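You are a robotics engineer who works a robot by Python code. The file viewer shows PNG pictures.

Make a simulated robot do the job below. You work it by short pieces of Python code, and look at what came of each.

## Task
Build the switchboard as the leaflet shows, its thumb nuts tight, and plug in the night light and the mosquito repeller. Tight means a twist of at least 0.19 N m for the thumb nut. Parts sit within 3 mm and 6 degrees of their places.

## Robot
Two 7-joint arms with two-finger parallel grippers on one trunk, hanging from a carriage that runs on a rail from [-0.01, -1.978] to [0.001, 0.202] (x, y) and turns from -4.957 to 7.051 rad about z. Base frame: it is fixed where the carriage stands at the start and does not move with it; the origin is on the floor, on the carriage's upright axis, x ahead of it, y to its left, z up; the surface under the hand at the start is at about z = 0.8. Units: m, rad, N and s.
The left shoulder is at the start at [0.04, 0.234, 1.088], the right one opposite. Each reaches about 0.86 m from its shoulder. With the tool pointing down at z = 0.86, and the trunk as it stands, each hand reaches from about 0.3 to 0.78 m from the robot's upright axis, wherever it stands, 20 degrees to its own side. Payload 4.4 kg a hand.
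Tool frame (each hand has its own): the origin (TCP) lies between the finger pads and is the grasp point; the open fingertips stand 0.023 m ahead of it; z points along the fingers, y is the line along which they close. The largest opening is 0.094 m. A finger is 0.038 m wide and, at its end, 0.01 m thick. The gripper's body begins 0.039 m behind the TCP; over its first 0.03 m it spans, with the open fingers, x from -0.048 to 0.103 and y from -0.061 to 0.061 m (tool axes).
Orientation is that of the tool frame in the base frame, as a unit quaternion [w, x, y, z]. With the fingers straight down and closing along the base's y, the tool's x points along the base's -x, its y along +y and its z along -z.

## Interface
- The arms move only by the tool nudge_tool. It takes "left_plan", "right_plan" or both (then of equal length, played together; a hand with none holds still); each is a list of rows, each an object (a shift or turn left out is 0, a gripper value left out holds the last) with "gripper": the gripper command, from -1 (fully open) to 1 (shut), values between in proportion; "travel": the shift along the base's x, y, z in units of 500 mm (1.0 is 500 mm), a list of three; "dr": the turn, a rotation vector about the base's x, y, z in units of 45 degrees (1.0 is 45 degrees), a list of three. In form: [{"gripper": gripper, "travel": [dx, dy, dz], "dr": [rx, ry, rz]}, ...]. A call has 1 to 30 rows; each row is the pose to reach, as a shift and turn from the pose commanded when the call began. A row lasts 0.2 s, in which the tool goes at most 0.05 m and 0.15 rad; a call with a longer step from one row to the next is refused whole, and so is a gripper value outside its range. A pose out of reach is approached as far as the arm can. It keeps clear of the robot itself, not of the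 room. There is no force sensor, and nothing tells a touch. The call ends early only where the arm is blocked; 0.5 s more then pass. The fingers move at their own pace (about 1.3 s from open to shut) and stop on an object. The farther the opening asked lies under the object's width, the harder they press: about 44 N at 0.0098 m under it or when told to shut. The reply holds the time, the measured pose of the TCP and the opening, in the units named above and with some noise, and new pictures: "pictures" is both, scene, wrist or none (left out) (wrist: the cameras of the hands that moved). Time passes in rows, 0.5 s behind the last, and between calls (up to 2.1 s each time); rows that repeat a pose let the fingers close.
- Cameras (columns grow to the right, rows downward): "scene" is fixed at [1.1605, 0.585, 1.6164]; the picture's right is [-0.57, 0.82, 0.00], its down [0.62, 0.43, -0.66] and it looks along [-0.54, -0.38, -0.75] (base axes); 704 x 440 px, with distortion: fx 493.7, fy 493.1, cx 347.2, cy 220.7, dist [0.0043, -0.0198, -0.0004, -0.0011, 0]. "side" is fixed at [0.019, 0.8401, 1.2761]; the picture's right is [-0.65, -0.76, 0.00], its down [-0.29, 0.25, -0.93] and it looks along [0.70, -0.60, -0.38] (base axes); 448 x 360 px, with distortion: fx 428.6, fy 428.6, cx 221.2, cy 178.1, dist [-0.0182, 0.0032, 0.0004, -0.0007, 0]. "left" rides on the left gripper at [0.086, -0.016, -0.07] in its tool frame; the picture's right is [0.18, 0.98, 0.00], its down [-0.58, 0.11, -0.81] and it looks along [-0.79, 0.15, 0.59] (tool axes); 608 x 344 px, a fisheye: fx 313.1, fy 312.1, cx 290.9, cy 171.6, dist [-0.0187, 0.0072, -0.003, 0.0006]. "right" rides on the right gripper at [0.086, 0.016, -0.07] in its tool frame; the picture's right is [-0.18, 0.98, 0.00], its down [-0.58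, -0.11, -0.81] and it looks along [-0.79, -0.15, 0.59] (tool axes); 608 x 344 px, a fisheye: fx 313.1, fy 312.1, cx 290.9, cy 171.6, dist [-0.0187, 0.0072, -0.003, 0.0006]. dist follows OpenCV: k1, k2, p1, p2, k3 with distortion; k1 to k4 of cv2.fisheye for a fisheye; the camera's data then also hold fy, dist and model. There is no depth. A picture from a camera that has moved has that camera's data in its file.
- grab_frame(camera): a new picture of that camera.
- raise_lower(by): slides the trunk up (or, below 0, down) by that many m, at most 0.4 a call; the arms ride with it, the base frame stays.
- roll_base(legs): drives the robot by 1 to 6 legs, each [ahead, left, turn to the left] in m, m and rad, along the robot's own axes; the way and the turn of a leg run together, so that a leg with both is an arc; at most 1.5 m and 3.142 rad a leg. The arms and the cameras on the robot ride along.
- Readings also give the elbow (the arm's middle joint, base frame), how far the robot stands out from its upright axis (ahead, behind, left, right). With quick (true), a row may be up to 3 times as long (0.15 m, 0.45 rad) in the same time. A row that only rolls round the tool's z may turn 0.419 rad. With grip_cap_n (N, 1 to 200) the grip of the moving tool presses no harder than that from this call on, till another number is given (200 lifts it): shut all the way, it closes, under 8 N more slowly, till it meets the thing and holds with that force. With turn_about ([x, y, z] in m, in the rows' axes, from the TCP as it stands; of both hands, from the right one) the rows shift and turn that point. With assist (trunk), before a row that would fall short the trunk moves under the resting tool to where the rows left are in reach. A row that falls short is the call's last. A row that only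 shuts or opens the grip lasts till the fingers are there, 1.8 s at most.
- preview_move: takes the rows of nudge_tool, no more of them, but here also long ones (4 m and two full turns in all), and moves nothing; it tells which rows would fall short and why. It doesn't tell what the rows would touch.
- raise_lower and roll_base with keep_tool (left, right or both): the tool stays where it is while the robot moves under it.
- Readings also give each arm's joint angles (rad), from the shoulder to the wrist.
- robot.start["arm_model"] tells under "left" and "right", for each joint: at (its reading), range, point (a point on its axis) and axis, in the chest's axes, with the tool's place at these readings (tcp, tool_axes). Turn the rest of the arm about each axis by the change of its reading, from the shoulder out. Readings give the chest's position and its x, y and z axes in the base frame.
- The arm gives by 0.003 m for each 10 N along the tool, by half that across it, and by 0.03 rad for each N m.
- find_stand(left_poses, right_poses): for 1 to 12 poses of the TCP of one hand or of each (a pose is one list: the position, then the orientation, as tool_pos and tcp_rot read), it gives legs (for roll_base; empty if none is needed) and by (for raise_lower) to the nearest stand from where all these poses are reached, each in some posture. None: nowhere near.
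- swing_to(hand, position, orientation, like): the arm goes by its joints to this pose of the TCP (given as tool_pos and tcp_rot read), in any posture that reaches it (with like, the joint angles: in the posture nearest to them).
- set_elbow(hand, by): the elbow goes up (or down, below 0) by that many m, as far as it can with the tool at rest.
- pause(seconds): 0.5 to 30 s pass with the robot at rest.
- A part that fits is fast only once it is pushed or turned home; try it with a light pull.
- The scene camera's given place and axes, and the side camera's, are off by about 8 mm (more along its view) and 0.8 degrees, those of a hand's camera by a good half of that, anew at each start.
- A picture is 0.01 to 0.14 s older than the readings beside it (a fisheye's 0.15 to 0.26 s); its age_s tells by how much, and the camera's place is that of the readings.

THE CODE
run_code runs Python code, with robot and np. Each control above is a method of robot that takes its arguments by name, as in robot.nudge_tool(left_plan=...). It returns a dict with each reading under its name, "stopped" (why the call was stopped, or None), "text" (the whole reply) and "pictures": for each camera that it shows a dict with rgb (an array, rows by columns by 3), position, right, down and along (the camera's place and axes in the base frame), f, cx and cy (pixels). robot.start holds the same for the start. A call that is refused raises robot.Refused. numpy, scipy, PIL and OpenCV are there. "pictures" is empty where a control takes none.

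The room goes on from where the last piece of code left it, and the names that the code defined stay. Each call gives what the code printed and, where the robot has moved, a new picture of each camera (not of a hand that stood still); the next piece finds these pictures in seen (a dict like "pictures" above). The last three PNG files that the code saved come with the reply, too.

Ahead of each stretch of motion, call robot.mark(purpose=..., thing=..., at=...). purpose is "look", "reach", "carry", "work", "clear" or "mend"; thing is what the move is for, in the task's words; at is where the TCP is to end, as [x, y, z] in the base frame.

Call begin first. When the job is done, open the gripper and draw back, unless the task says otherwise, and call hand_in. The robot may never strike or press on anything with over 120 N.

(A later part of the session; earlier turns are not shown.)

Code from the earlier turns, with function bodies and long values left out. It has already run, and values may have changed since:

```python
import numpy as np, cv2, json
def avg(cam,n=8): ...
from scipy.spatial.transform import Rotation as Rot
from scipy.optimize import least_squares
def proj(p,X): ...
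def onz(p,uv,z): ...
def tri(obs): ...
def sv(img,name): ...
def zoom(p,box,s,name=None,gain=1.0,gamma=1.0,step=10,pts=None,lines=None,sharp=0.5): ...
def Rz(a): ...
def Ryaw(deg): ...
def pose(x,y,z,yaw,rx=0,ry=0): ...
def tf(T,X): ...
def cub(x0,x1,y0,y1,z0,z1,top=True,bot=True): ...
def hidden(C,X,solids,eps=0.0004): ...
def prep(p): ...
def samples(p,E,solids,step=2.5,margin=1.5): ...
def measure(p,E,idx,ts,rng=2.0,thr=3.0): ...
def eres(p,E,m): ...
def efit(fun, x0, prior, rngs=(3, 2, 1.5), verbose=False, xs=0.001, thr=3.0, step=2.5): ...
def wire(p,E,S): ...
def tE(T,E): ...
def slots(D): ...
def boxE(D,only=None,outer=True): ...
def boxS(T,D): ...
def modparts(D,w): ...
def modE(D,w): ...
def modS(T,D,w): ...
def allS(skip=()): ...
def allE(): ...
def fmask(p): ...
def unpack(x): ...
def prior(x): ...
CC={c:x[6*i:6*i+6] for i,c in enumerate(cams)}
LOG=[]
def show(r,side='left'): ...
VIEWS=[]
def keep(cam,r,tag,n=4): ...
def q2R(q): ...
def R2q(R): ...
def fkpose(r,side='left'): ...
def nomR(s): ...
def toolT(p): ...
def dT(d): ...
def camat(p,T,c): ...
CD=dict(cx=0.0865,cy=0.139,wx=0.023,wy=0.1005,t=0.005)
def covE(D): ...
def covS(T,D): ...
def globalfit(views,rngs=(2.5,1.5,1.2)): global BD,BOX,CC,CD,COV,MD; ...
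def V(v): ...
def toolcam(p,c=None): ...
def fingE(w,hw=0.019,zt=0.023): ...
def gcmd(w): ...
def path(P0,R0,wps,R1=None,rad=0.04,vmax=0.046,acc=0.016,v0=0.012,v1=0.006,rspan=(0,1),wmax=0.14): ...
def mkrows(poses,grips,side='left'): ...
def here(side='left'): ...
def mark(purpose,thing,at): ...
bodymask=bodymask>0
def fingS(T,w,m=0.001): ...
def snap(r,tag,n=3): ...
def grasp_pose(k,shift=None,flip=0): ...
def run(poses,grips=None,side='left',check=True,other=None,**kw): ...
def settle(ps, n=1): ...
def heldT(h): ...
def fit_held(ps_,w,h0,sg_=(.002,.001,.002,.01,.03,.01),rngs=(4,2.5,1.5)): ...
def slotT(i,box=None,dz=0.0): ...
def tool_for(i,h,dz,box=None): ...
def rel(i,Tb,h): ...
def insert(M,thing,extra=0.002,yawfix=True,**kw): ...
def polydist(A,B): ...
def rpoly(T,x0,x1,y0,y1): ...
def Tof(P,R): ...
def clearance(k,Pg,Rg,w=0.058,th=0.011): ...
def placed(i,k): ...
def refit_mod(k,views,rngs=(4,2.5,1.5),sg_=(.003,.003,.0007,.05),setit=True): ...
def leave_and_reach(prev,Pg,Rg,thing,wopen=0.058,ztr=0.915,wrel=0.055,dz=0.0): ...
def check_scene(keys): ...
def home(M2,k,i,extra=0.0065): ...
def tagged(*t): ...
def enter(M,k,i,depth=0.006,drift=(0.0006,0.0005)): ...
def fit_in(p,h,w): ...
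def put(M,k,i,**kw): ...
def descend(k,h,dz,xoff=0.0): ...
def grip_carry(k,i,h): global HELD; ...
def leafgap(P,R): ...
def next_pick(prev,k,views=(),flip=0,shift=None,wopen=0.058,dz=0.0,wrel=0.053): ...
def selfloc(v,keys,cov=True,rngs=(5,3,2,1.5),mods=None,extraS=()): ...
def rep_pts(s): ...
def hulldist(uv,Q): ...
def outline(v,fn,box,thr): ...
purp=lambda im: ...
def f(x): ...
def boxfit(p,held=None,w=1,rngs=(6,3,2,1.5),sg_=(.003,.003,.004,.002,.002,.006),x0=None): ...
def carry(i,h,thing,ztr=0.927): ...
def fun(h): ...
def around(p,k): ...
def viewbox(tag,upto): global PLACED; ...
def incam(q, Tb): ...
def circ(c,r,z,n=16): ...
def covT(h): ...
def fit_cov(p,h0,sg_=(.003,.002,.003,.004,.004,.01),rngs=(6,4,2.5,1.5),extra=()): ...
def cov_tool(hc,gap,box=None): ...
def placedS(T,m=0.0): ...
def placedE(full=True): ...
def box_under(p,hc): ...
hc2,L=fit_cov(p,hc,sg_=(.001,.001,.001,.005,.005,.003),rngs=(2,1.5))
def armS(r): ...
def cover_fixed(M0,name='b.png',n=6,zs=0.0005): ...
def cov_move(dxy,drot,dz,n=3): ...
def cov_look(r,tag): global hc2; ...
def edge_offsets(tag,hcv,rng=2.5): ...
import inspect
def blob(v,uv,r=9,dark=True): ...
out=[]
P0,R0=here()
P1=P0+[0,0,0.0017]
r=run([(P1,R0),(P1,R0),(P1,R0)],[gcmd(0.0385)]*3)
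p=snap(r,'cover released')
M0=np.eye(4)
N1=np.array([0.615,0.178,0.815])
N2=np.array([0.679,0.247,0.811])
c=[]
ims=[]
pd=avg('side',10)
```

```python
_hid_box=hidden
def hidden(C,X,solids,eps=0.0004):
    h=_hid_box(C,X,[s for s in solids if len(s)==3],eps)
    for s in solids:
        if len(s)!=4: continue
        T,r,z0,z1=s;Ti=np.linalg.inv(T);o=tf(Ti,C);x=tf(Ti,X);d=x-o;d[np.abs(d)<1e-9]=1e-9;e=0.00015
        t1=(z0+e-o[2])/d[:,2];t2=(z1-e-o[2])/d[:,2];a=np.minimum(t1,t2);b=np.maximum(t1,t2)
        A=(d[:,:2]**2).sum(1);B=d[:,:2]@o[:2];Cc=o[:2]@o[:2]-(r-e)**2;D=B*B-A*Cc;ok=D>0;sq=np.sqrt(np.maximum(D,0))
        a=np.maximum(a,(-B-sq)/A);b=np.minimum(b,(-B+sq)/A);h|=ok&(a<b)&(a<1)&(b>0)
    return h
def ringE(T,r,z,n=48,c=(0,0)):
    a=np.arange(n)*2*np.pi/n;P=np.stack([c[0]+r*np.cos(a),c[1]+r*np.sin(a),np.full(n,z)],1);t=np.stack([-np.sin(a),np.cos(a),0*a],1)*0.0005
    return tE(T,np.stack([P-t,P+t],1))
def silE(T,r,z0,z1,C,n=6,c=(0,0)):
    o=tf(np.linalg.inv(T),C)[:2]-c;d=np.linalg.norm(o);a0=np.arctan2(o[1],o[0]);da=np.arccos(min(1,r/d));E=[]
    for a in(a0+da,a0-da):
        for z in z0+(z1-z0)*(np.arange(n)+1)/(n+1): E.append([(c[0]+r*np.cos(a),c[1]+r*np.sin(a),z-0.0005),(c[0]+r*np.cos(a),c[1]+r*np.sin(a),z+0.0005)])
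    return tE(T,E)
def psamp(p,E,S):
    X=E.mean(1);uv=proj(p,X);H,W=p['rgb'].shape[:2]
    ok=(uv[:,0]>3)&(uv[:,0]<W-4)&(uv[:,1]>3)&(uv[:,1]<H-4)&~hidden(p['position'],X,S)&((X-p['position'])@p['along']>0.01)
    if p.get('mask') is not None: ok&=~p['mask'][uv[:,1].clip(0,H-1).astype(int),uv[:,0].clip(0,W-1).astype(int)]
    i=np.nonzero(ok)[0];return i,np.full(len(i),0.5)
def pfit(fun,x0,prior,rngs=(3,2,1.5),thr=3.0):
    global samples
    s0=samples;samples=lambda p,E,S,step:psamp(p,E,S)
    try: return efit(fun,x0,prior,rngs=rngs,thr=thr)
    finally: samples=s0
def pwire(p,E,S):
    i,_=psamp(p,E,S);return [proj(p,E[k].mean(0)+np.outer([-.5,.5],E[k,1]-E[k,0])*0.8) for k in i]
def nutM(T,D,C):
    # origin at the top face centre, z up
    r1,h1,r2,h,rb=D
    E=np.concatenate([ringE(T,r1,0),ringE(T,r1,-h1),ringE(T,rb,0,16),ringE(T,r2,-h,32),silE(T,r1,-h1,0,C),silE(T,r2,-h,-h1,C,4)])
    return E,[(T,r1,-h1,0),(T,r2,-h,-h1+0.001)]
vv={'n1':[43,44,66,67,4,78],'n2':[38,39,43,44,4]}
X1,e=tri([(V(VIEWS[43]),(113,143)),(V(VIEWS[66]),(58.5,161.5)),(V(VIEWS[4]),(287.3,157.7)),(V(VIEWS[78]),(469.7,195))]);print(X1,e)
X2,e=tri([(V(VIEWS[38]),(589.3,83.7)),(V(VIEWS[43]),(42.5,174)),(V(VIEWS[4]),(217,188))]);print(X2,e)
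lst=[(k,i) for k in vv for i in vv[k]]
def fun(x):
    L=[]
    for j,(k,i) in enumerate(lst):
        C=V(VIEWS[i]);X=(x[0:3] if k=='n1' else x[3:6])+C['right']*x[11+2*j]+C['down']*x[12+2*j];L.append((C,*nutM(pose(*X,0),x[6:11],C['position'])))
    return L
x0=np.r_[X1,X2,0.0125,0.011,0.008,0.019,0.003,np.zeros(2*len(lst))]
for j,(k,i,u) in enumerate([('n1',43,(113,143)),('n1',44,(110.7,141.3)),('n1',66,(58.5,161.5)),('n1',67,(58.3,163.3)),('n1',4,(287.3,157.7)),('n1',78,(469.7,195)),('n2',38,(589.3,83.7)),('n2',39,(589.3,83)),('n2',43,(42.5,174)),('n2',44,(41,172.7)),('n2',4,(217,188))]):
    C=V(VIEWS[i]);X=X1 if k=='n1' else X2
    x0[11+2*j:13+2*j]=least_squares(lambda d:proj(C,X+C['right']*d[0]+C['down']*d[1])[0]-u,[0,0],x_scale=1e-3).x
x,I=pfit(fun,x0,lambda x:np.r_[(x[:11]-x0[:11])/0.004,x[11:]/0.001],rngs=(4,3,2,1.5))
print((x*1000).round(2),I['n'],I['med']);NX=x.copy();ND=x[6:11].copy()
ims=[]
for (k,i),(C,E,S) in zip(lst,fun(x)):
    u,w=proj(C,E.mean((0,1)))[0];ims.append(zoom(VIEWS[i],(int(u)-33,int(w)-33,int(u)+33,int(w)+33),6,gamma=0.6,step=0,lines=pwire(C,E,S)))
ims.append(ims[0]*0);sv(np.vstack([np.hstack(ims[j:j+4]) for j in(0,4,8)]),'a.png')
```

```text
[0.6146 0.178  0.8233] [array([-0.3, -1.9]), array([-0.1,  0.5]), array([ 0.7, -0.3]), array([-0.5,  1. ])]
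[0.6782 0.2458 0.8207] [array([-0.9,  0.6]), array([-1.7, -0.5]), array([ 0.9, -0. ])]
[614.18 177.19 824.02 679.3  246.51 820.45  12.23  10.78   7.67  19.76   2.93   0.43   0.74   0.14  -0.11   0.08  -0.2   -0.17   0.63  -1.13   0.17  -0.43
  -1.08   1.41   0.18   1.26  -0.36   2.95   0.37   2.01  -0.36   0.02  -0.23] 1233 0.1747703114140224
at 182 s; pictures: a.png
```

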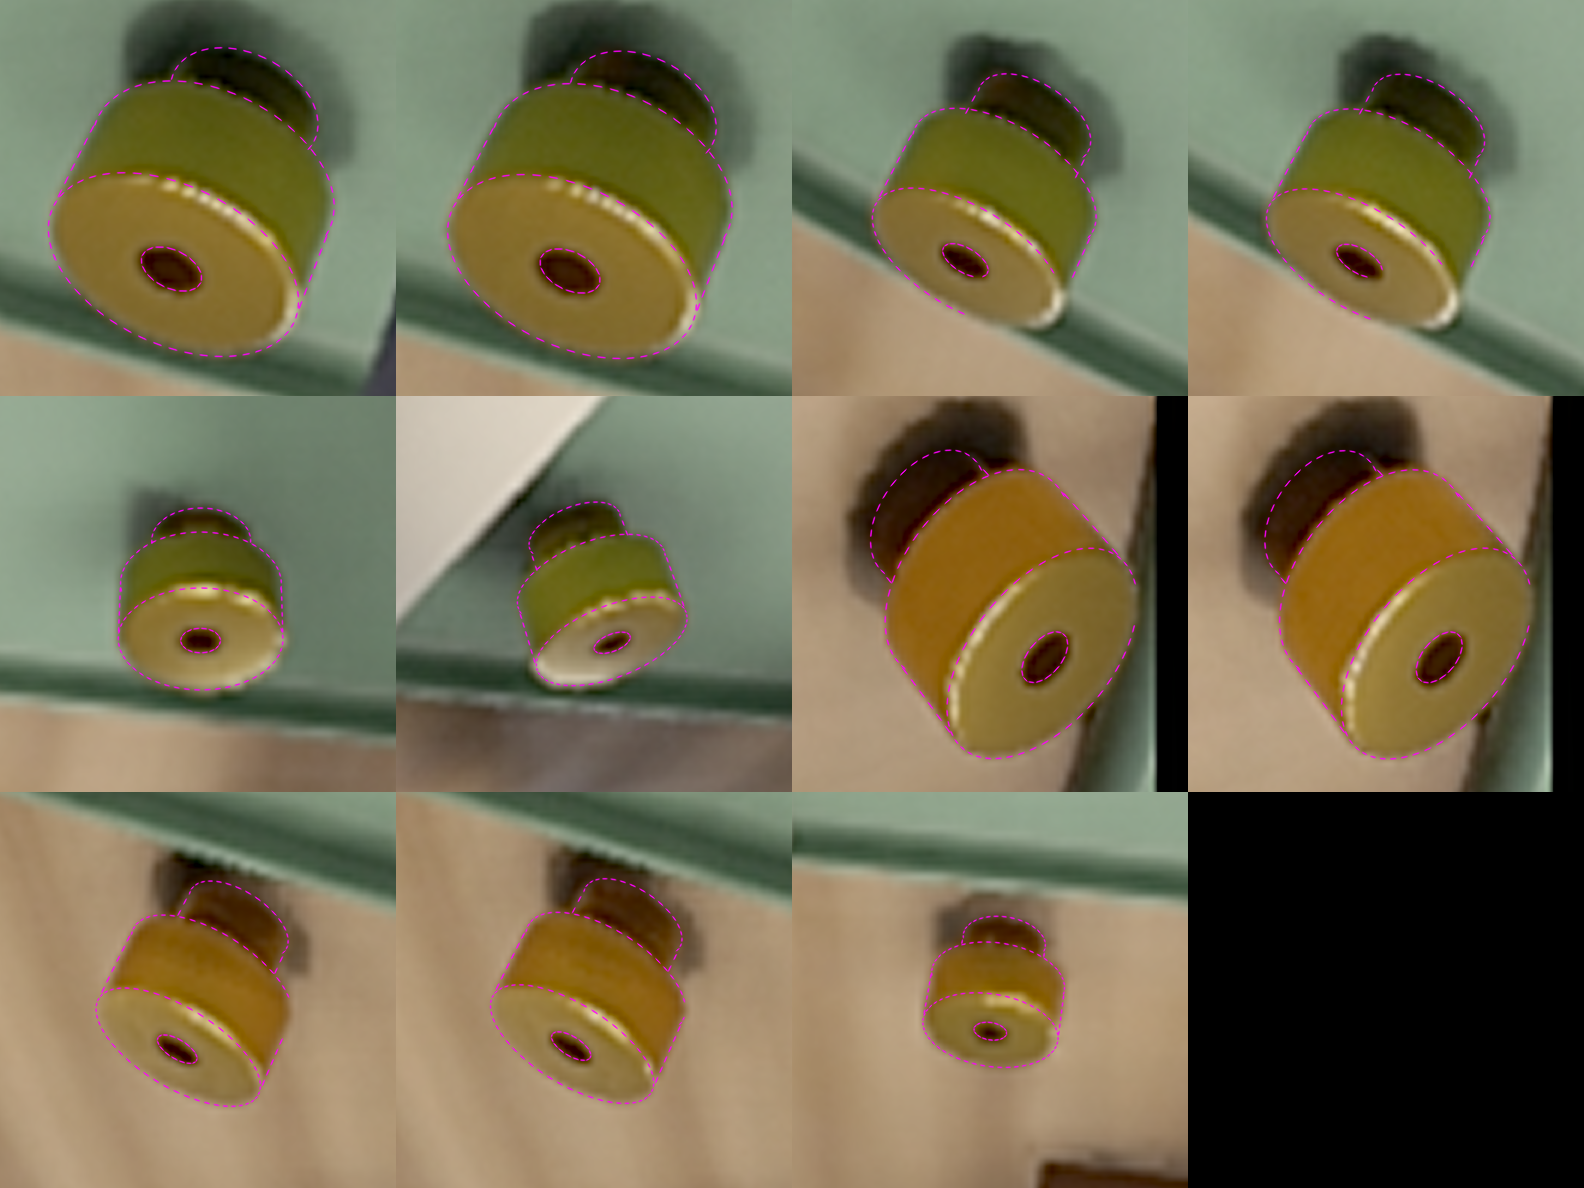

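```python
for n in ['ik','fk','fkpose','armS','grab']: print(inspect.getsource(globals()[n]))
v=VIEWS[43];zoom(v,(0,60,240,230),6,'a.png',gamma=0.7,step=10)
C=V(v)
sc=keep('scene',LOG[-1],'scene nuts',8);Cs=V(sc)
# tray rim candidates
L=[proj(Cs,np.array([[x_,y_,z_] for x_ in np.linspace(0.5,0.8,10)])) for y_,z_ in((0.21,0.812),(0.22,0.812))]
zoom(sc,(290,180,440,300),9,'b.png',gamma=0.8,lines=L+pwire(Cs,*nutM(pose(*NX[:3],0),ND,Cs['position']))+pwire(Cs,*nutM(pose(*NX[3:6],0),ND,Cs['position'])))
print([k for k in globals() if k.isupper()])
```

```text
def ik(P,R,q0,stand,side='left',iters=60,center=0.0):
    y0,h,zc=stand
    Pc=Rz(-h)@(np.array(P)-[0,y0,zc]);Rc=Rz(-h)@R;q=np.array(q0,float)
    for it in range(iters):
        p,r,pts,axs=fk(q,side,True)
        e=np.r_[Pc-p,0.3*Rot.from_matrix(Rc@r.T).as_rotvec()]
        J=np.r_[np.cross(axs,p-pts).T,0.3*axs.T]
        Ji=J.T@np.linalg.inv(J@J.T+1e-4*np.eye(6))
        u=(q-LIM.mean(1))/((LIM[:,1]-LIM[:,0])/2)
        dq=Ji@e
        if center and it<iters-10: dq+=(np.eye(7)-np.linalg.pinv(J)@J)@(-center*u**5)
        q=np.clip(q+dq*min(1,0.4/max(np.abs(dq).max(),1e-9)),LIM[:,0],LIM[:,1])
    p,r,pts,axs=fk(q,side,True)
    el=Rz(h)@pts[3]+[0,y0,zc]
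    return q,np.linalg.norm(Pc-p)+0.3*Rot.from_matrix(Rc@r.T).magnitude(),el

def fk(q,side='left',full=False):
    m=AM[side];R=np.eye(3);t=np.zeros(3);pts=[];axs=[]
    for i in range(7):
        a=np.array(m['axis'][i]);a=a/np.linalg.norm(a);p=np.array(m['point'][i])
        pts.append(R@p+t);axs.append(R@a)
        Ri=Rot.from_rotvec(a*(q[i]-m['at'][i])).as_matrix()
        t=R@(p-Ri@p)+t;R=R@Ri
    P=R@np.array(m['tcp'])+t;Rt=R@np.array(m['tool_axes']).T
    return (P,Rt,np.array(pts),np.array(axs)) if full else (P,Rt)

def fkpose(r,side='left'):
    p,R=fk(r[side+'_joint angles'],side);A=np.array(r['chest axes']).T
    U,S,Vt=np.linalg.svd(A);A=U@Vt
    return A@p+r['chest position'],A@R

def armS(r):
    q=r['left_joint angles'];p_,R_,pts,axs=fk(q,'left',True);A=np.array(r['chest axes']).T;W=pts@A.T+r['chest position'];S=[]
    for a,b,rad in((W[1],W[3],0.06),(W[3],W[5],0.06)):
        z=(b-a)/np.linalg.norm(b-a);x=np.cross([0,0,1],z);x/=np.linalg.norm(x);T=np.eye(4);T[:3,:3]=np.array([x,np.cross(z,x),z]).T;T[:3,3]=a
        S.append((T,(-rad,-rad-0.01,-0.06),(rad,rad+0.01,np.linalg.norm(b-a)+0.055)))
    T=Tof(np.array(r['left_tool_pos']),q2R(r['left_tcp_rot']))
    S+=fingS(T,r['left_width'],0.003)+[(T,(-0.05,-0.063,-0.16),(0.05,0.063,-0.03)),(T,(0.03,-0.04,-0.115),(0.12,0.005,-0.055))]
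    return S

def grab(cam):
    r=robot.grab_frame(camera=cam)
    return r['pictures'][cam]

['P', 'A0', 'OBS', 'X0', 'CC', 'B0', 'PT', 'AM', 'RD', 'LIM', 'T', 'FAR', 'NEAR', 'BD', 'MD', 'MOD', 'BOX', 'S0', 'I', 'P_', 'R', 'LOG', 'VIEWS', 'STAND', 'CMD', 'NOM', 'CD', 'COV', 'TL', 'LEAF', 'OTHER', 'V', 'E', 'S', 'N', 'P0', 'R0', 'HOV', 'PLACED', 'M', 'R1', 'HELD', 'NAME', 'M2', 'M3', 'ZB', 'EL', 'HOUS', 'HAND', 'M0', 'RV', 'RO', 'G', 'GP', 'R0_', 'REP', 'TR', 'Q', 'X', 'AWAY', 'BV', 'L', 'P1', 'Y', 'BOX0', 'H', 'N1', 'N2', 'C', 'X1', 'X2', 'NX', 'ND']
at 182 s; pictures: a.png, b.png
```

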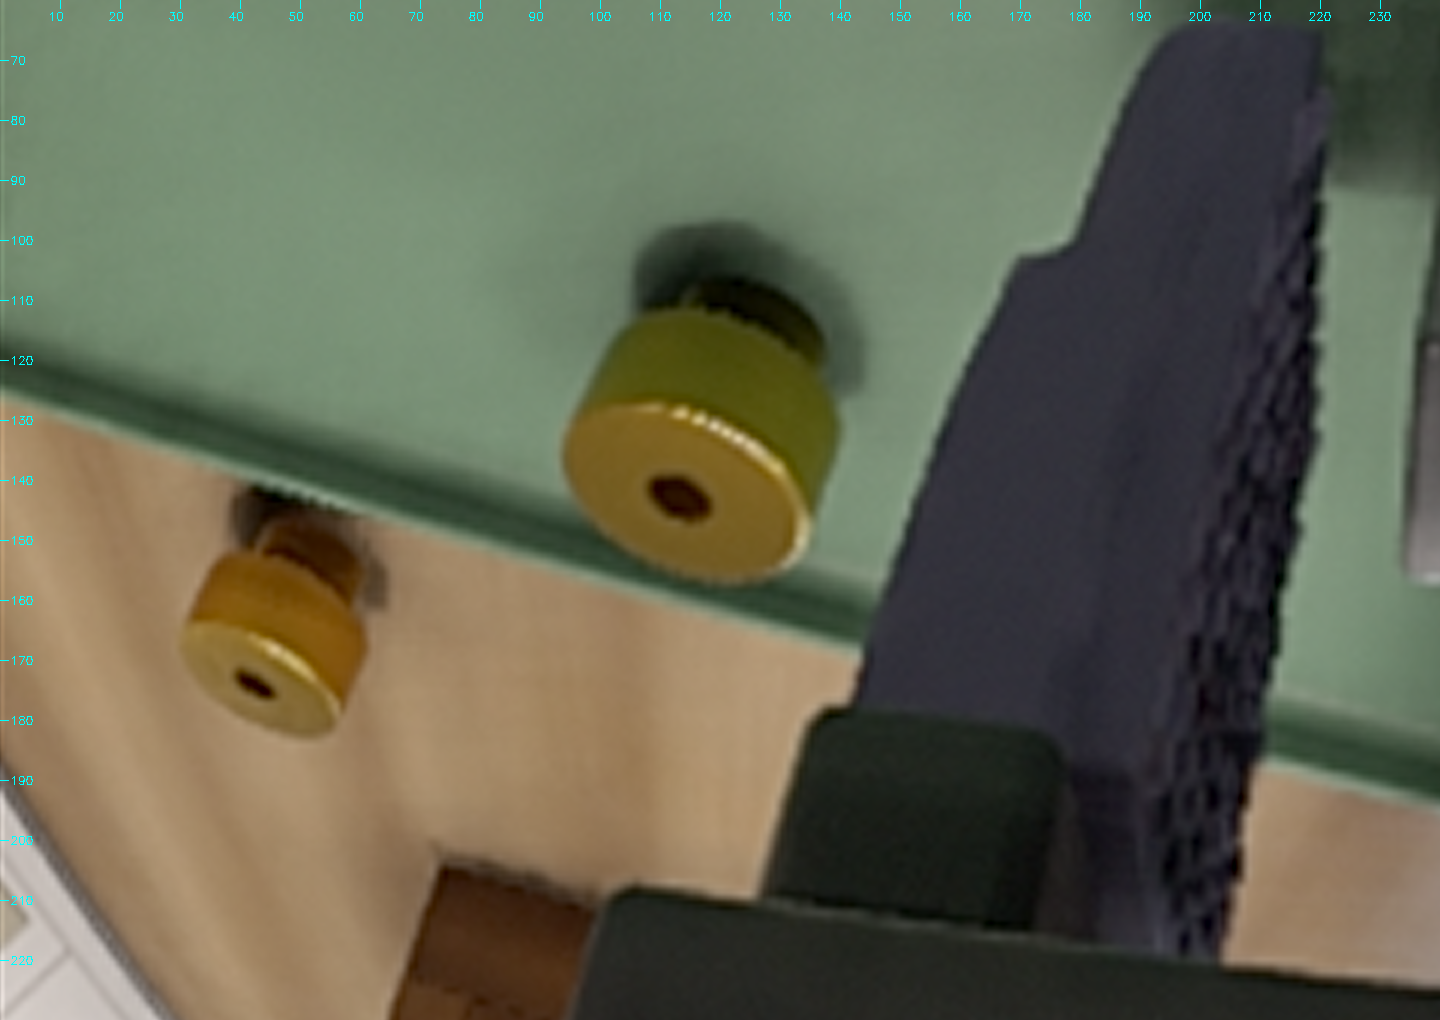

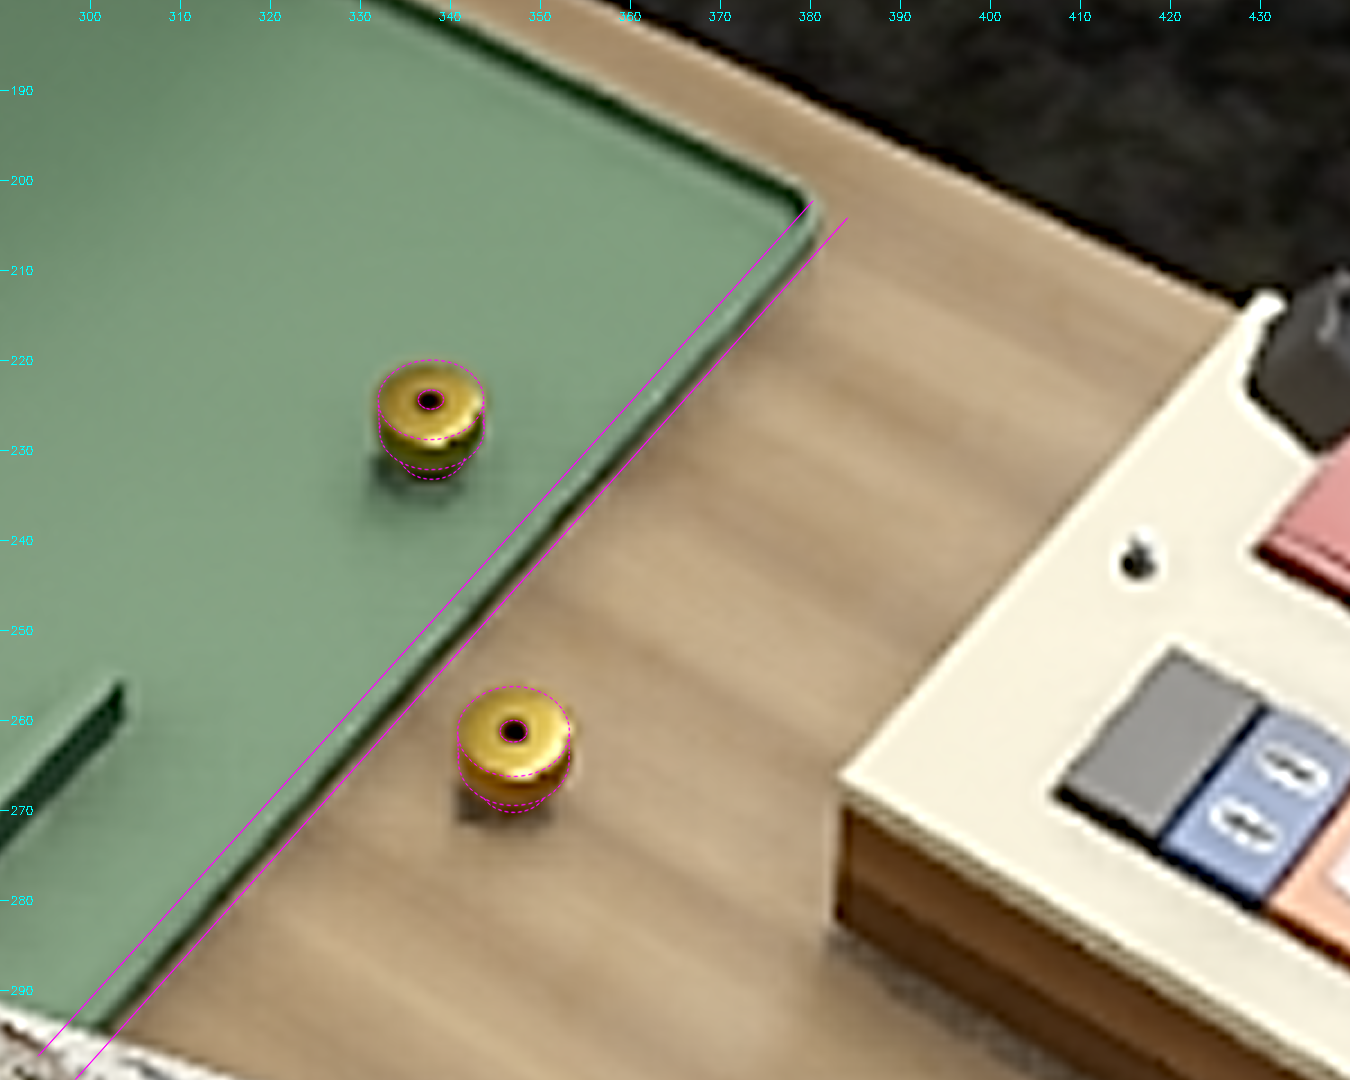

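```python
P0,R0=here();Pg=np.r_[NX[:2],NX[2]+0.013+0.001];Rg=Ryaw(184)
ps=settle(path(P0,R0,[[P0[0],P0[1],0.925],[Pg[0],Pg[1],0.905],Pg],Rg,rad=[(0.02,0.06),(0.07,0.04)],rspan=(0.085,0.9)))
print(len(ps),min(leafgap(*p).min() for p in ps));print(np.array([np.r_[p[0],np.degrees(Rot.from_matrix(p[1]@R0.T).magnitude())] for p in ps]).round(3))
mark('reach','thumb nut',Pg);r=run(ps,gcmd(0.0385))
p=snap(r,'around n1')
def nutT(h):
    T=np.eye(4);T[:3,:3]=Rot.from_rotvec([h[3],h[4],0]).as_matrix()@np.diag([1.,-1,-1]);T[:3,3]=h[:3];return T
def fit_nut(p,h0,sg_=(.003,.003,.003,.01,.01),rngs=(6,4,2.5,1.5),name='a.png'):
    h0=np.array(h0,float);tc=toolcam(p)
    def fun(h):
        E,S=nutM(nutT(h),ND,tc['position']);return [(tc,E,S+fingS(np.eye(4),p['w'],0.0005))]
    h,I=pfit(fun,h0,lambda h:(h-h0)/sg_,rngs=rngs,thr=2)
    print('nut in hand mm',(h[:3]*1000).round(2),'tilt',h[3:].round(3),'n',I['n'],'med',round(I['med'],2),'sd',(I['sd']*1000).round(2))
    if name: zoom(p,(200,40,400,220),6,name,gamma=0.6,step=20,lines=pwire(*fun(h)[0]))
    return h
hn=fit_nut(p,[0,0,0.014,0,0])
```

```text
17 0.0971
[[ 0.593  0.486  0.904  0.   ]
 [ 0.594  0.459  0.921  4.05 ]
 [ 0.597  0.427  0.921 12.041]
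 [ 0.599  0.401  0.919 20.033]
 [ 0.6    0.378  0.918 28.024]
 [ 0.602  0.356  0.917 36.016]
 [ 0.603  0.335  0.915 44.007]
 [ 0.605  0.314  0.914 51.999]
 [ 0.606  0.292  0.912 59.99 ]
 [ 0.608  0.271  0.911 67.982]
 [ 0.609  0.247  0.91  75.974]
 [ 0.611  0.221  0.906 83.965]
 [ 0.613  0.192  0.894 91.908]
 [ 0.614  0.177  0.869 95.925]
 [ 0.614  0.177  0.849 95.925]
 [ 0.614  0.177  0.839 95.925]
 [ 0.614  0.177  0.838 95.925]]
17 rows | stopped None | t 185.5 | pos [0.6127, 0.1764, 0.8386] err mm [-1.5 -0.8  0.6] rot err [ 0.002  0.002 -0.002] w 0.0385 
   q [1.429, 1.318, -1.604, 1.855, -1.653, 1.419, 1.114] el [0.4239, 0.4379, 1.0535] chest z 1.0706
nut in hand mm [-1.33  1.19 16.82] tilt [0.013 0.025] n 108 med 0.23 sd [0.17 0.05 0.17 4.57 4.21]
at 186 s; pictures: scene, left, side, a.png
```

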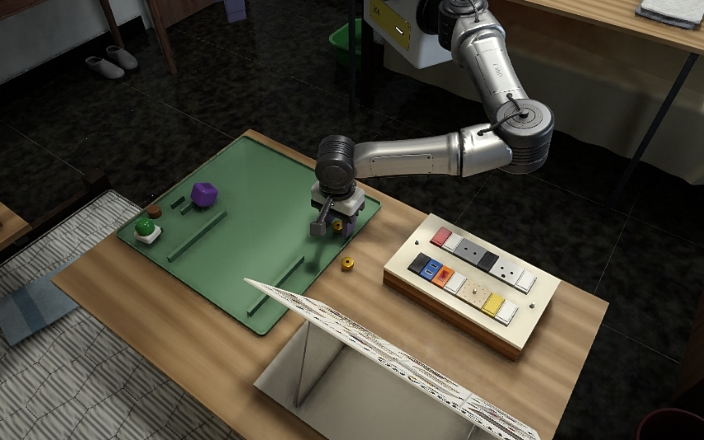

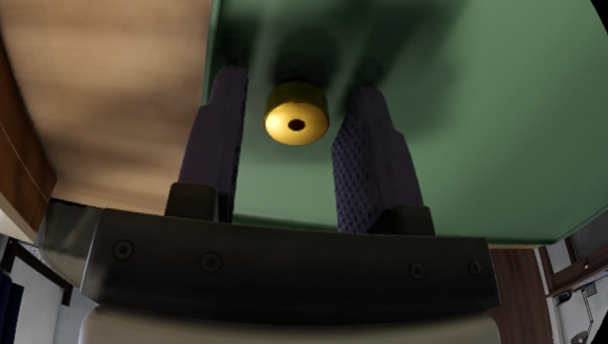

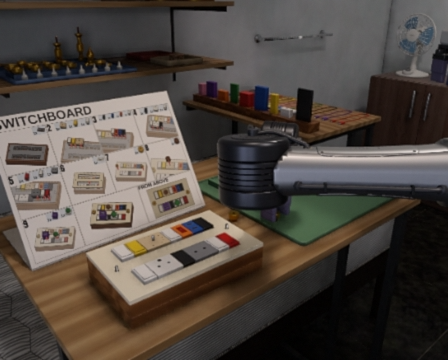

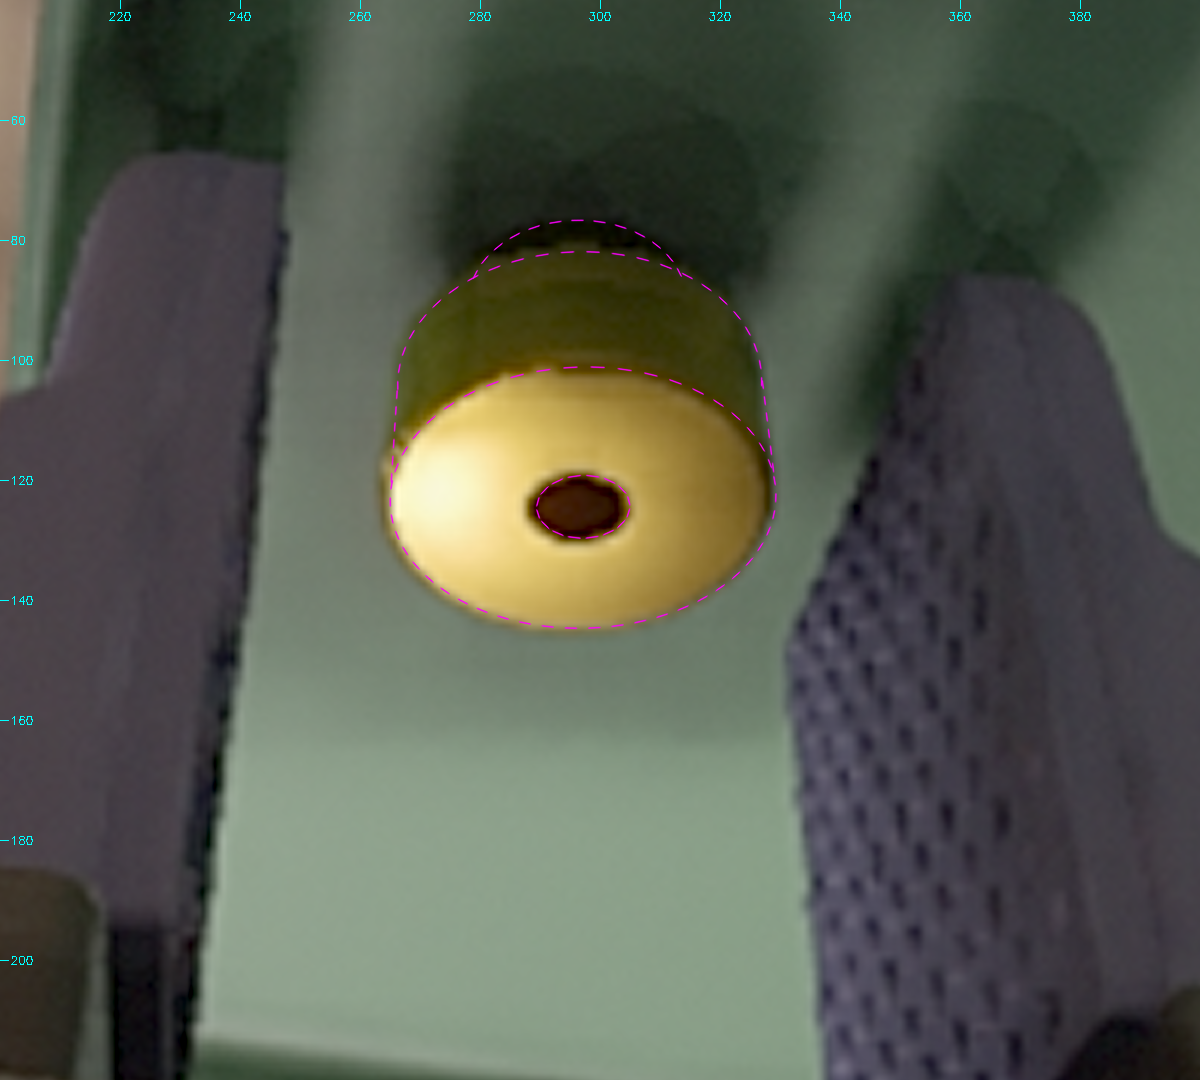

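```python
def nutM(T,D,C):
    r1,h1,r2,h,rb,ch=D
    o=tf(np.linalg.inv(T),C)
    Et=ringE(T,r1-ch,0);Eb=ringE(T,r1,-h1);Es=ringE(T,r1,-ch)
    loc=tf(np.linalg.inv(T),Et.mean(1));cs=(loc[:,:2]@o[:2])/np.linalg.norm(loc[:,:2],axis=1)/np.linalg.norm(o[:2])
    Et=Et[np.arange(48)%1==0]
    E=np.concatenate([Et,Eb,ringE(T,rb,0,16),ringE(T,r2,-h,32),silE(T,r1,-h1,-ch,C,8),silE(T,r2,-h,-h1,C,4)])
    return E,[(T,r1,-h1,-ch),(T,r1-ch,-h1,0),(T,r2,-h,-h1+0.001)]
p=VIEWS[-1];p2=snap(LOG[-1],'around n1 b',8);tc=toolcam(p2)
def fun(x):
    L=[]
    for j,(k,i) in enumerate(lst):
        C=V(VIEWS[i]);X=(x[0:3] if k=='n1' else x[3:6])+C['right']*x[15+2*j]+C['down']*x[16+2*j];L.append((C,*nutM(pose(*X,0),x[6:12],C['position'])))
    E,S=nutM(nutT(np.r_[x[12:15],0,0]),x[6:12],tc['position']);L.append((tc,E,S))
    return L
x0=np.r_[NX[:11],0.0005,0.0012,0.0007,0.0143,NX[11:]];x0[6]=0.0124
x,I=pfit(fun,x0,lambda x:np.r_[(x[:14]-x0[:14])/0.003,(x[14]-0.0145)/0.001,(x[2]-0.824)/0.0004,(x[5]-0.820)/0.0004,x[15:]/0.001],rngs=(1.5,1.2,1.0),thr=2)
print((x*1000).round(2),I['n'],I['med']);ND=x[6:12].copy();hn=np.r_[x[12:15],0,0]
zoom(p2,(245,60,345,160),12,'a.png',gamma=0.5,step=20,lines=pwire(*fun(x)[-1]),sharp=0.2)
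zoom(p2,(245,60,345,160),12,'b.png',gamma=0.5,step=20,sharp=0.2)
```

```text
[614.18 177.22 824.   679.48 246.51 820.24  12.22  10.79   7.67  19.77   2.91  -0.04  -0.19   0.76  16.11   0.4    0.73   0.12  -0.13   0.07  -0.21  -0.18
   0.63  -1.15   0.17  -0.41  -1.08   1.48   0.45   1.33  -0.1    3.11   0.59   2.12  -0.15   0.19  -0.05] 1372 0.1688968961194274
at 186 s; pictures: a.png, b.png
```

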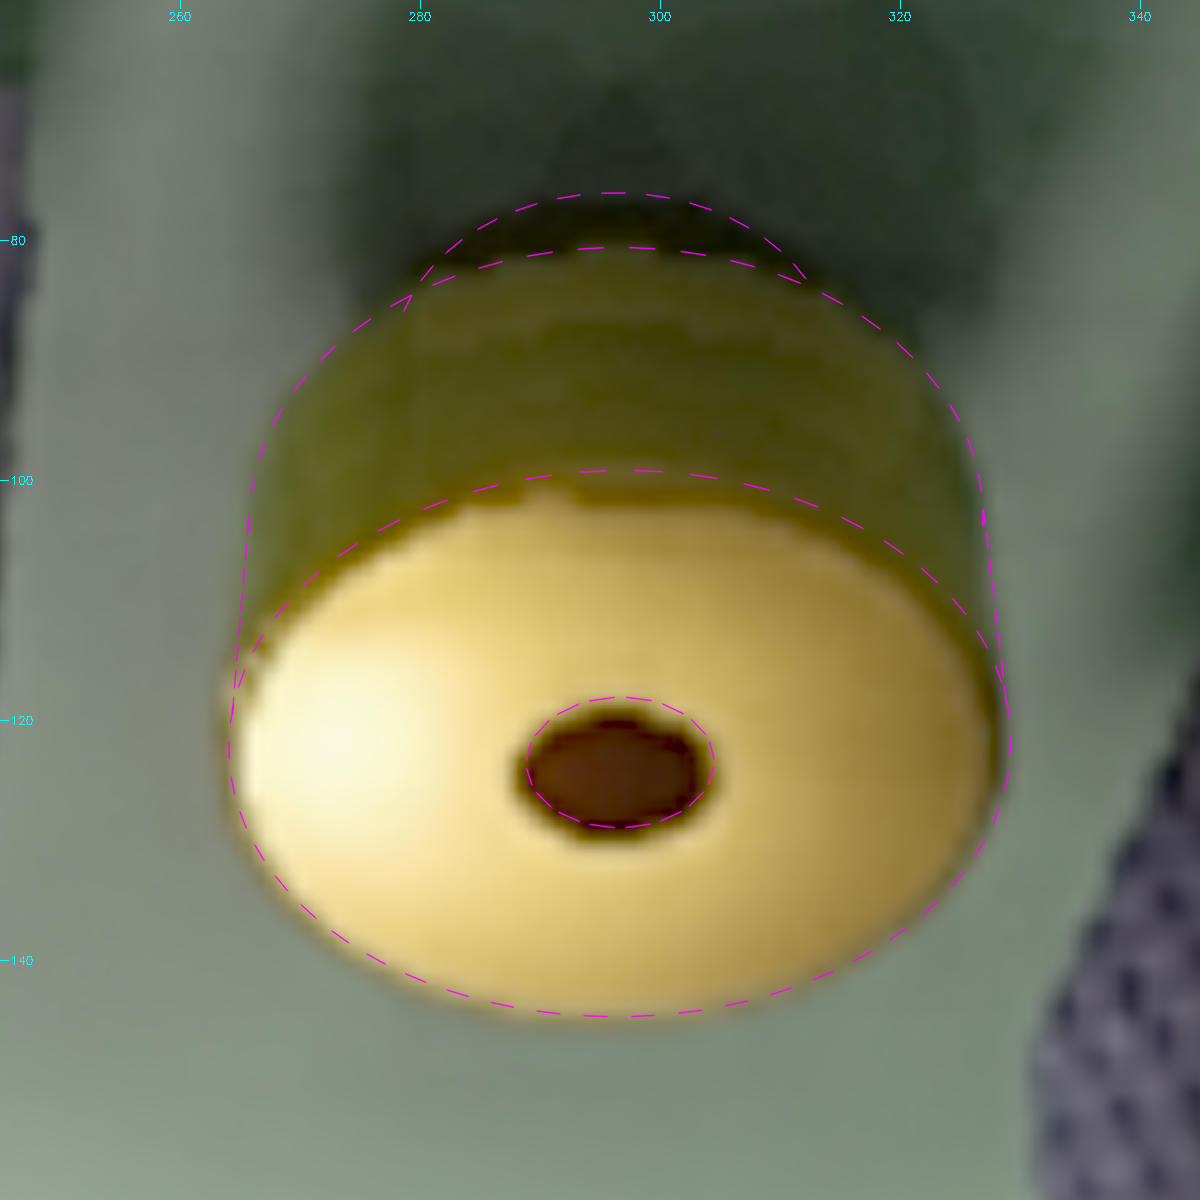

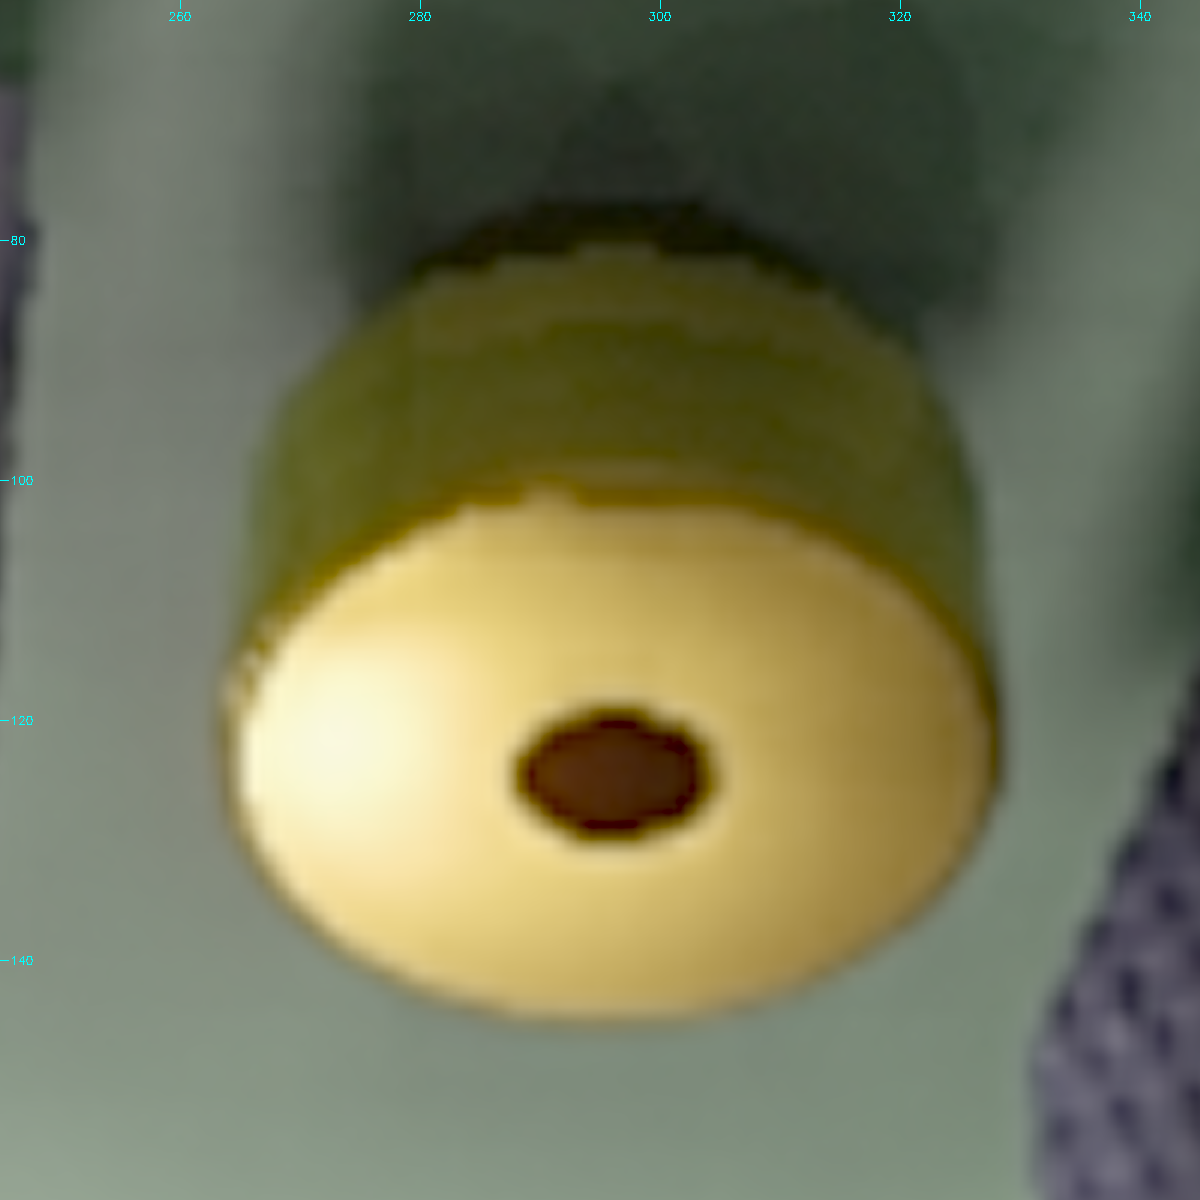

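```python
def fun(x):
    E,S=nutM(nutT(np.r_[x[6:9],0,0]),x[:6],tc['position']);return [(tc,E,S)]
X=onz(tc,blob(p2,(296.3,124.5),11),0.0145)[0];print(X*1000)
x0=np.r_[0.0122,0.0113,0.0076,0.0195,0.003,0.0007,X]
x,I=pfit(fun,x0,lambda x:np.r_[(x[:8]-x0[:8])/0.002,(x[8]-0.0145)/0.00005],rngs=(1.5,1.2,1.0),thr=2)
print((x*1000).round(2),I['n'],I['med']);NDc=x[:6].copy()
zoom(p2,(245,60,345,160),12,'a.png',gamma=0.5,step=20,lines=pwire(*fun(x)[-1]),sharp=0.2)
print([(v['tag'],v['w']) for v in VIEWS if 'w' in v and v['tag'].startswith(('grip','hover s'))])
```

```text
[ 1.0772  0.5955 14.5   ]
[12.2  10.86  7.42 20.34  3.12  0.77  0.82  0.36 14.5 ] 112 0.10827741039924602
[('grip w1', 0.0435), ('hover slot0', 0.0435), ('hover slot1', 0.0438), ('hover slot2', 0.0438), ('hover slot3', 0.044), ('grip orange', 0.0436), ('hover slot4', 0.0436), ('grip blue', 0.0435), ('hover slot5', 0.0435), ('grip k2', 0.044), ('hover slot6', 0.044), ('grip w2', 0.0437), ('hover slot7', 0.0437), ('grip wsock', 0.0444), ('hover slot8', 0.0444), ('grip k1', 0.0439), ('hover slot9', 0.0439), ('grip gsock', 0.0446), ('hover slot10', 0.0446), ('grip w3', 0.0438), ('hover slot11', 0.0438), ('grip red', 0.0441), ('hover slot12', 0.0441), ('grip cover', 0.0328)]
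at 186 s; pictures: a.png
```

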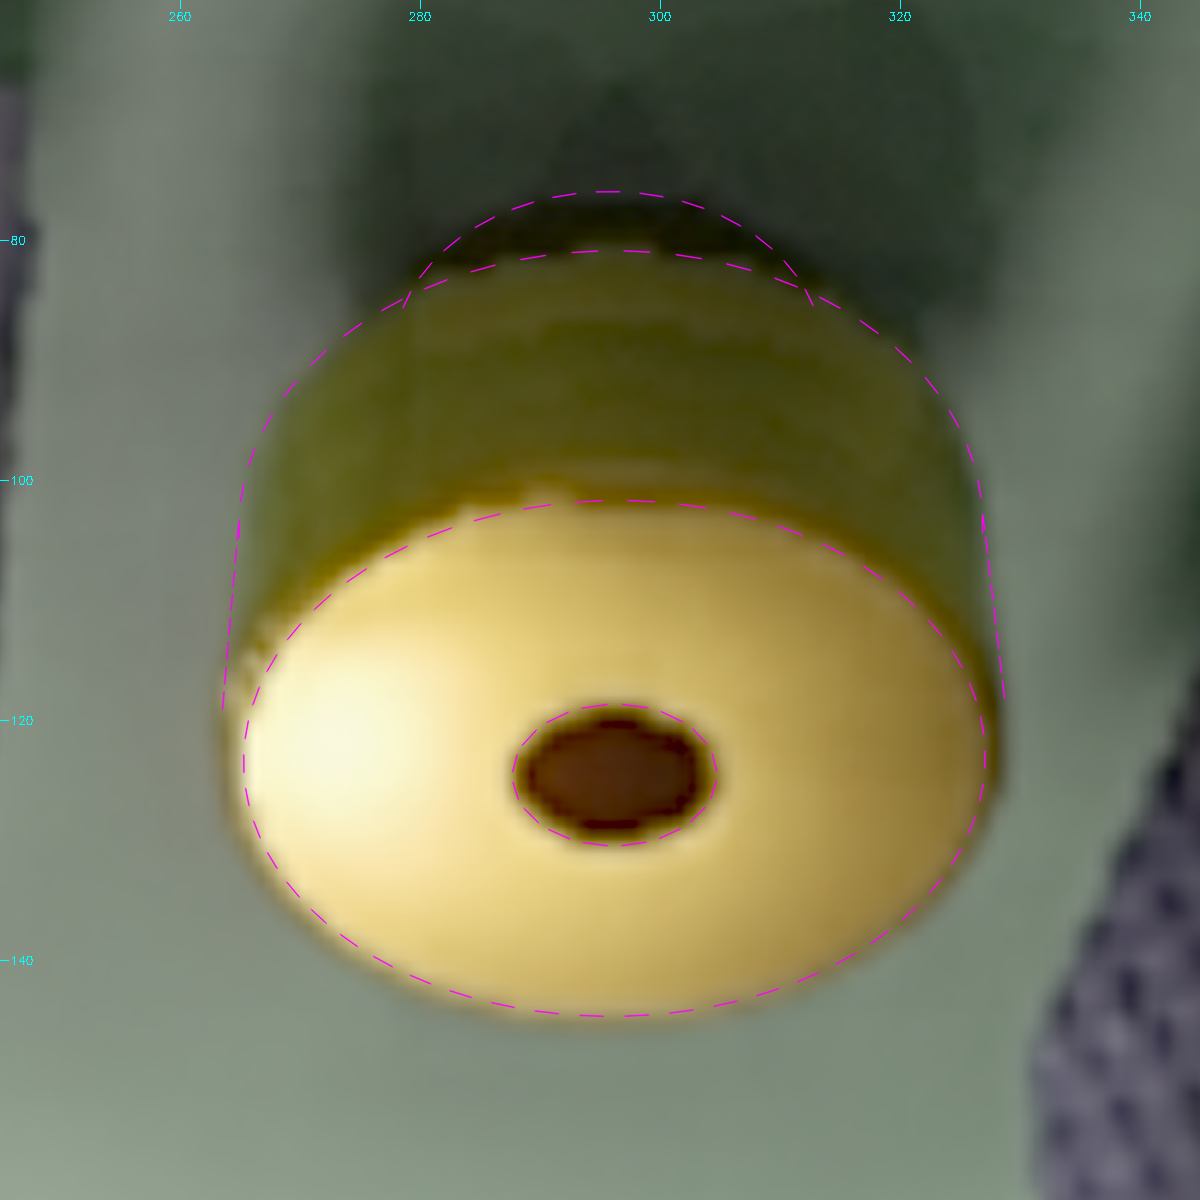

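```python
ND=NDc.copy();P0,R0=here();P1=P0+R0@np.array([0.0007,0.0004,0.0014])
mark('reach','thumb nut',P1)
r=run([(P1,R0),(P1,R0)],[gcmd(0.030),1.0],grip_cap_n=30)
p=snap(r,'grip n1',6);hn=fit_nut(p,[0,0,0.013,0,0],sg_=(.002,.002,.002,.004,.004),rngs=(3,2,1.5,1.2))
print(onz(toolcam(p),blob(p,proj(toolcam(p),hn[:3])[0],11),0.013)*1000)
```

```text
2 rows | stopped None | t 187.7 | pos [0.615, 0.1759, 0.8368] err mm [ 0.1 -0.9  0.2] rot err [ 0.002  0.002 -0.002] w 0.0236 
   q [1.424, 1.314, -1.604, 1.848, -1.655, 1.414, 1.11] el [0.4252, 0.4396, 1.0542] chest z 1.0706
nut in hand mm [ 0.55 -0.17 12.03] tilt [-0.001  0.004] n 87 med 0.09 sd [0.19 0.05 0.18 3.16 3.22]
[[-0.001  0.445 13.   ]]
at 188 s; pictures: scene, left, side, a.png
```

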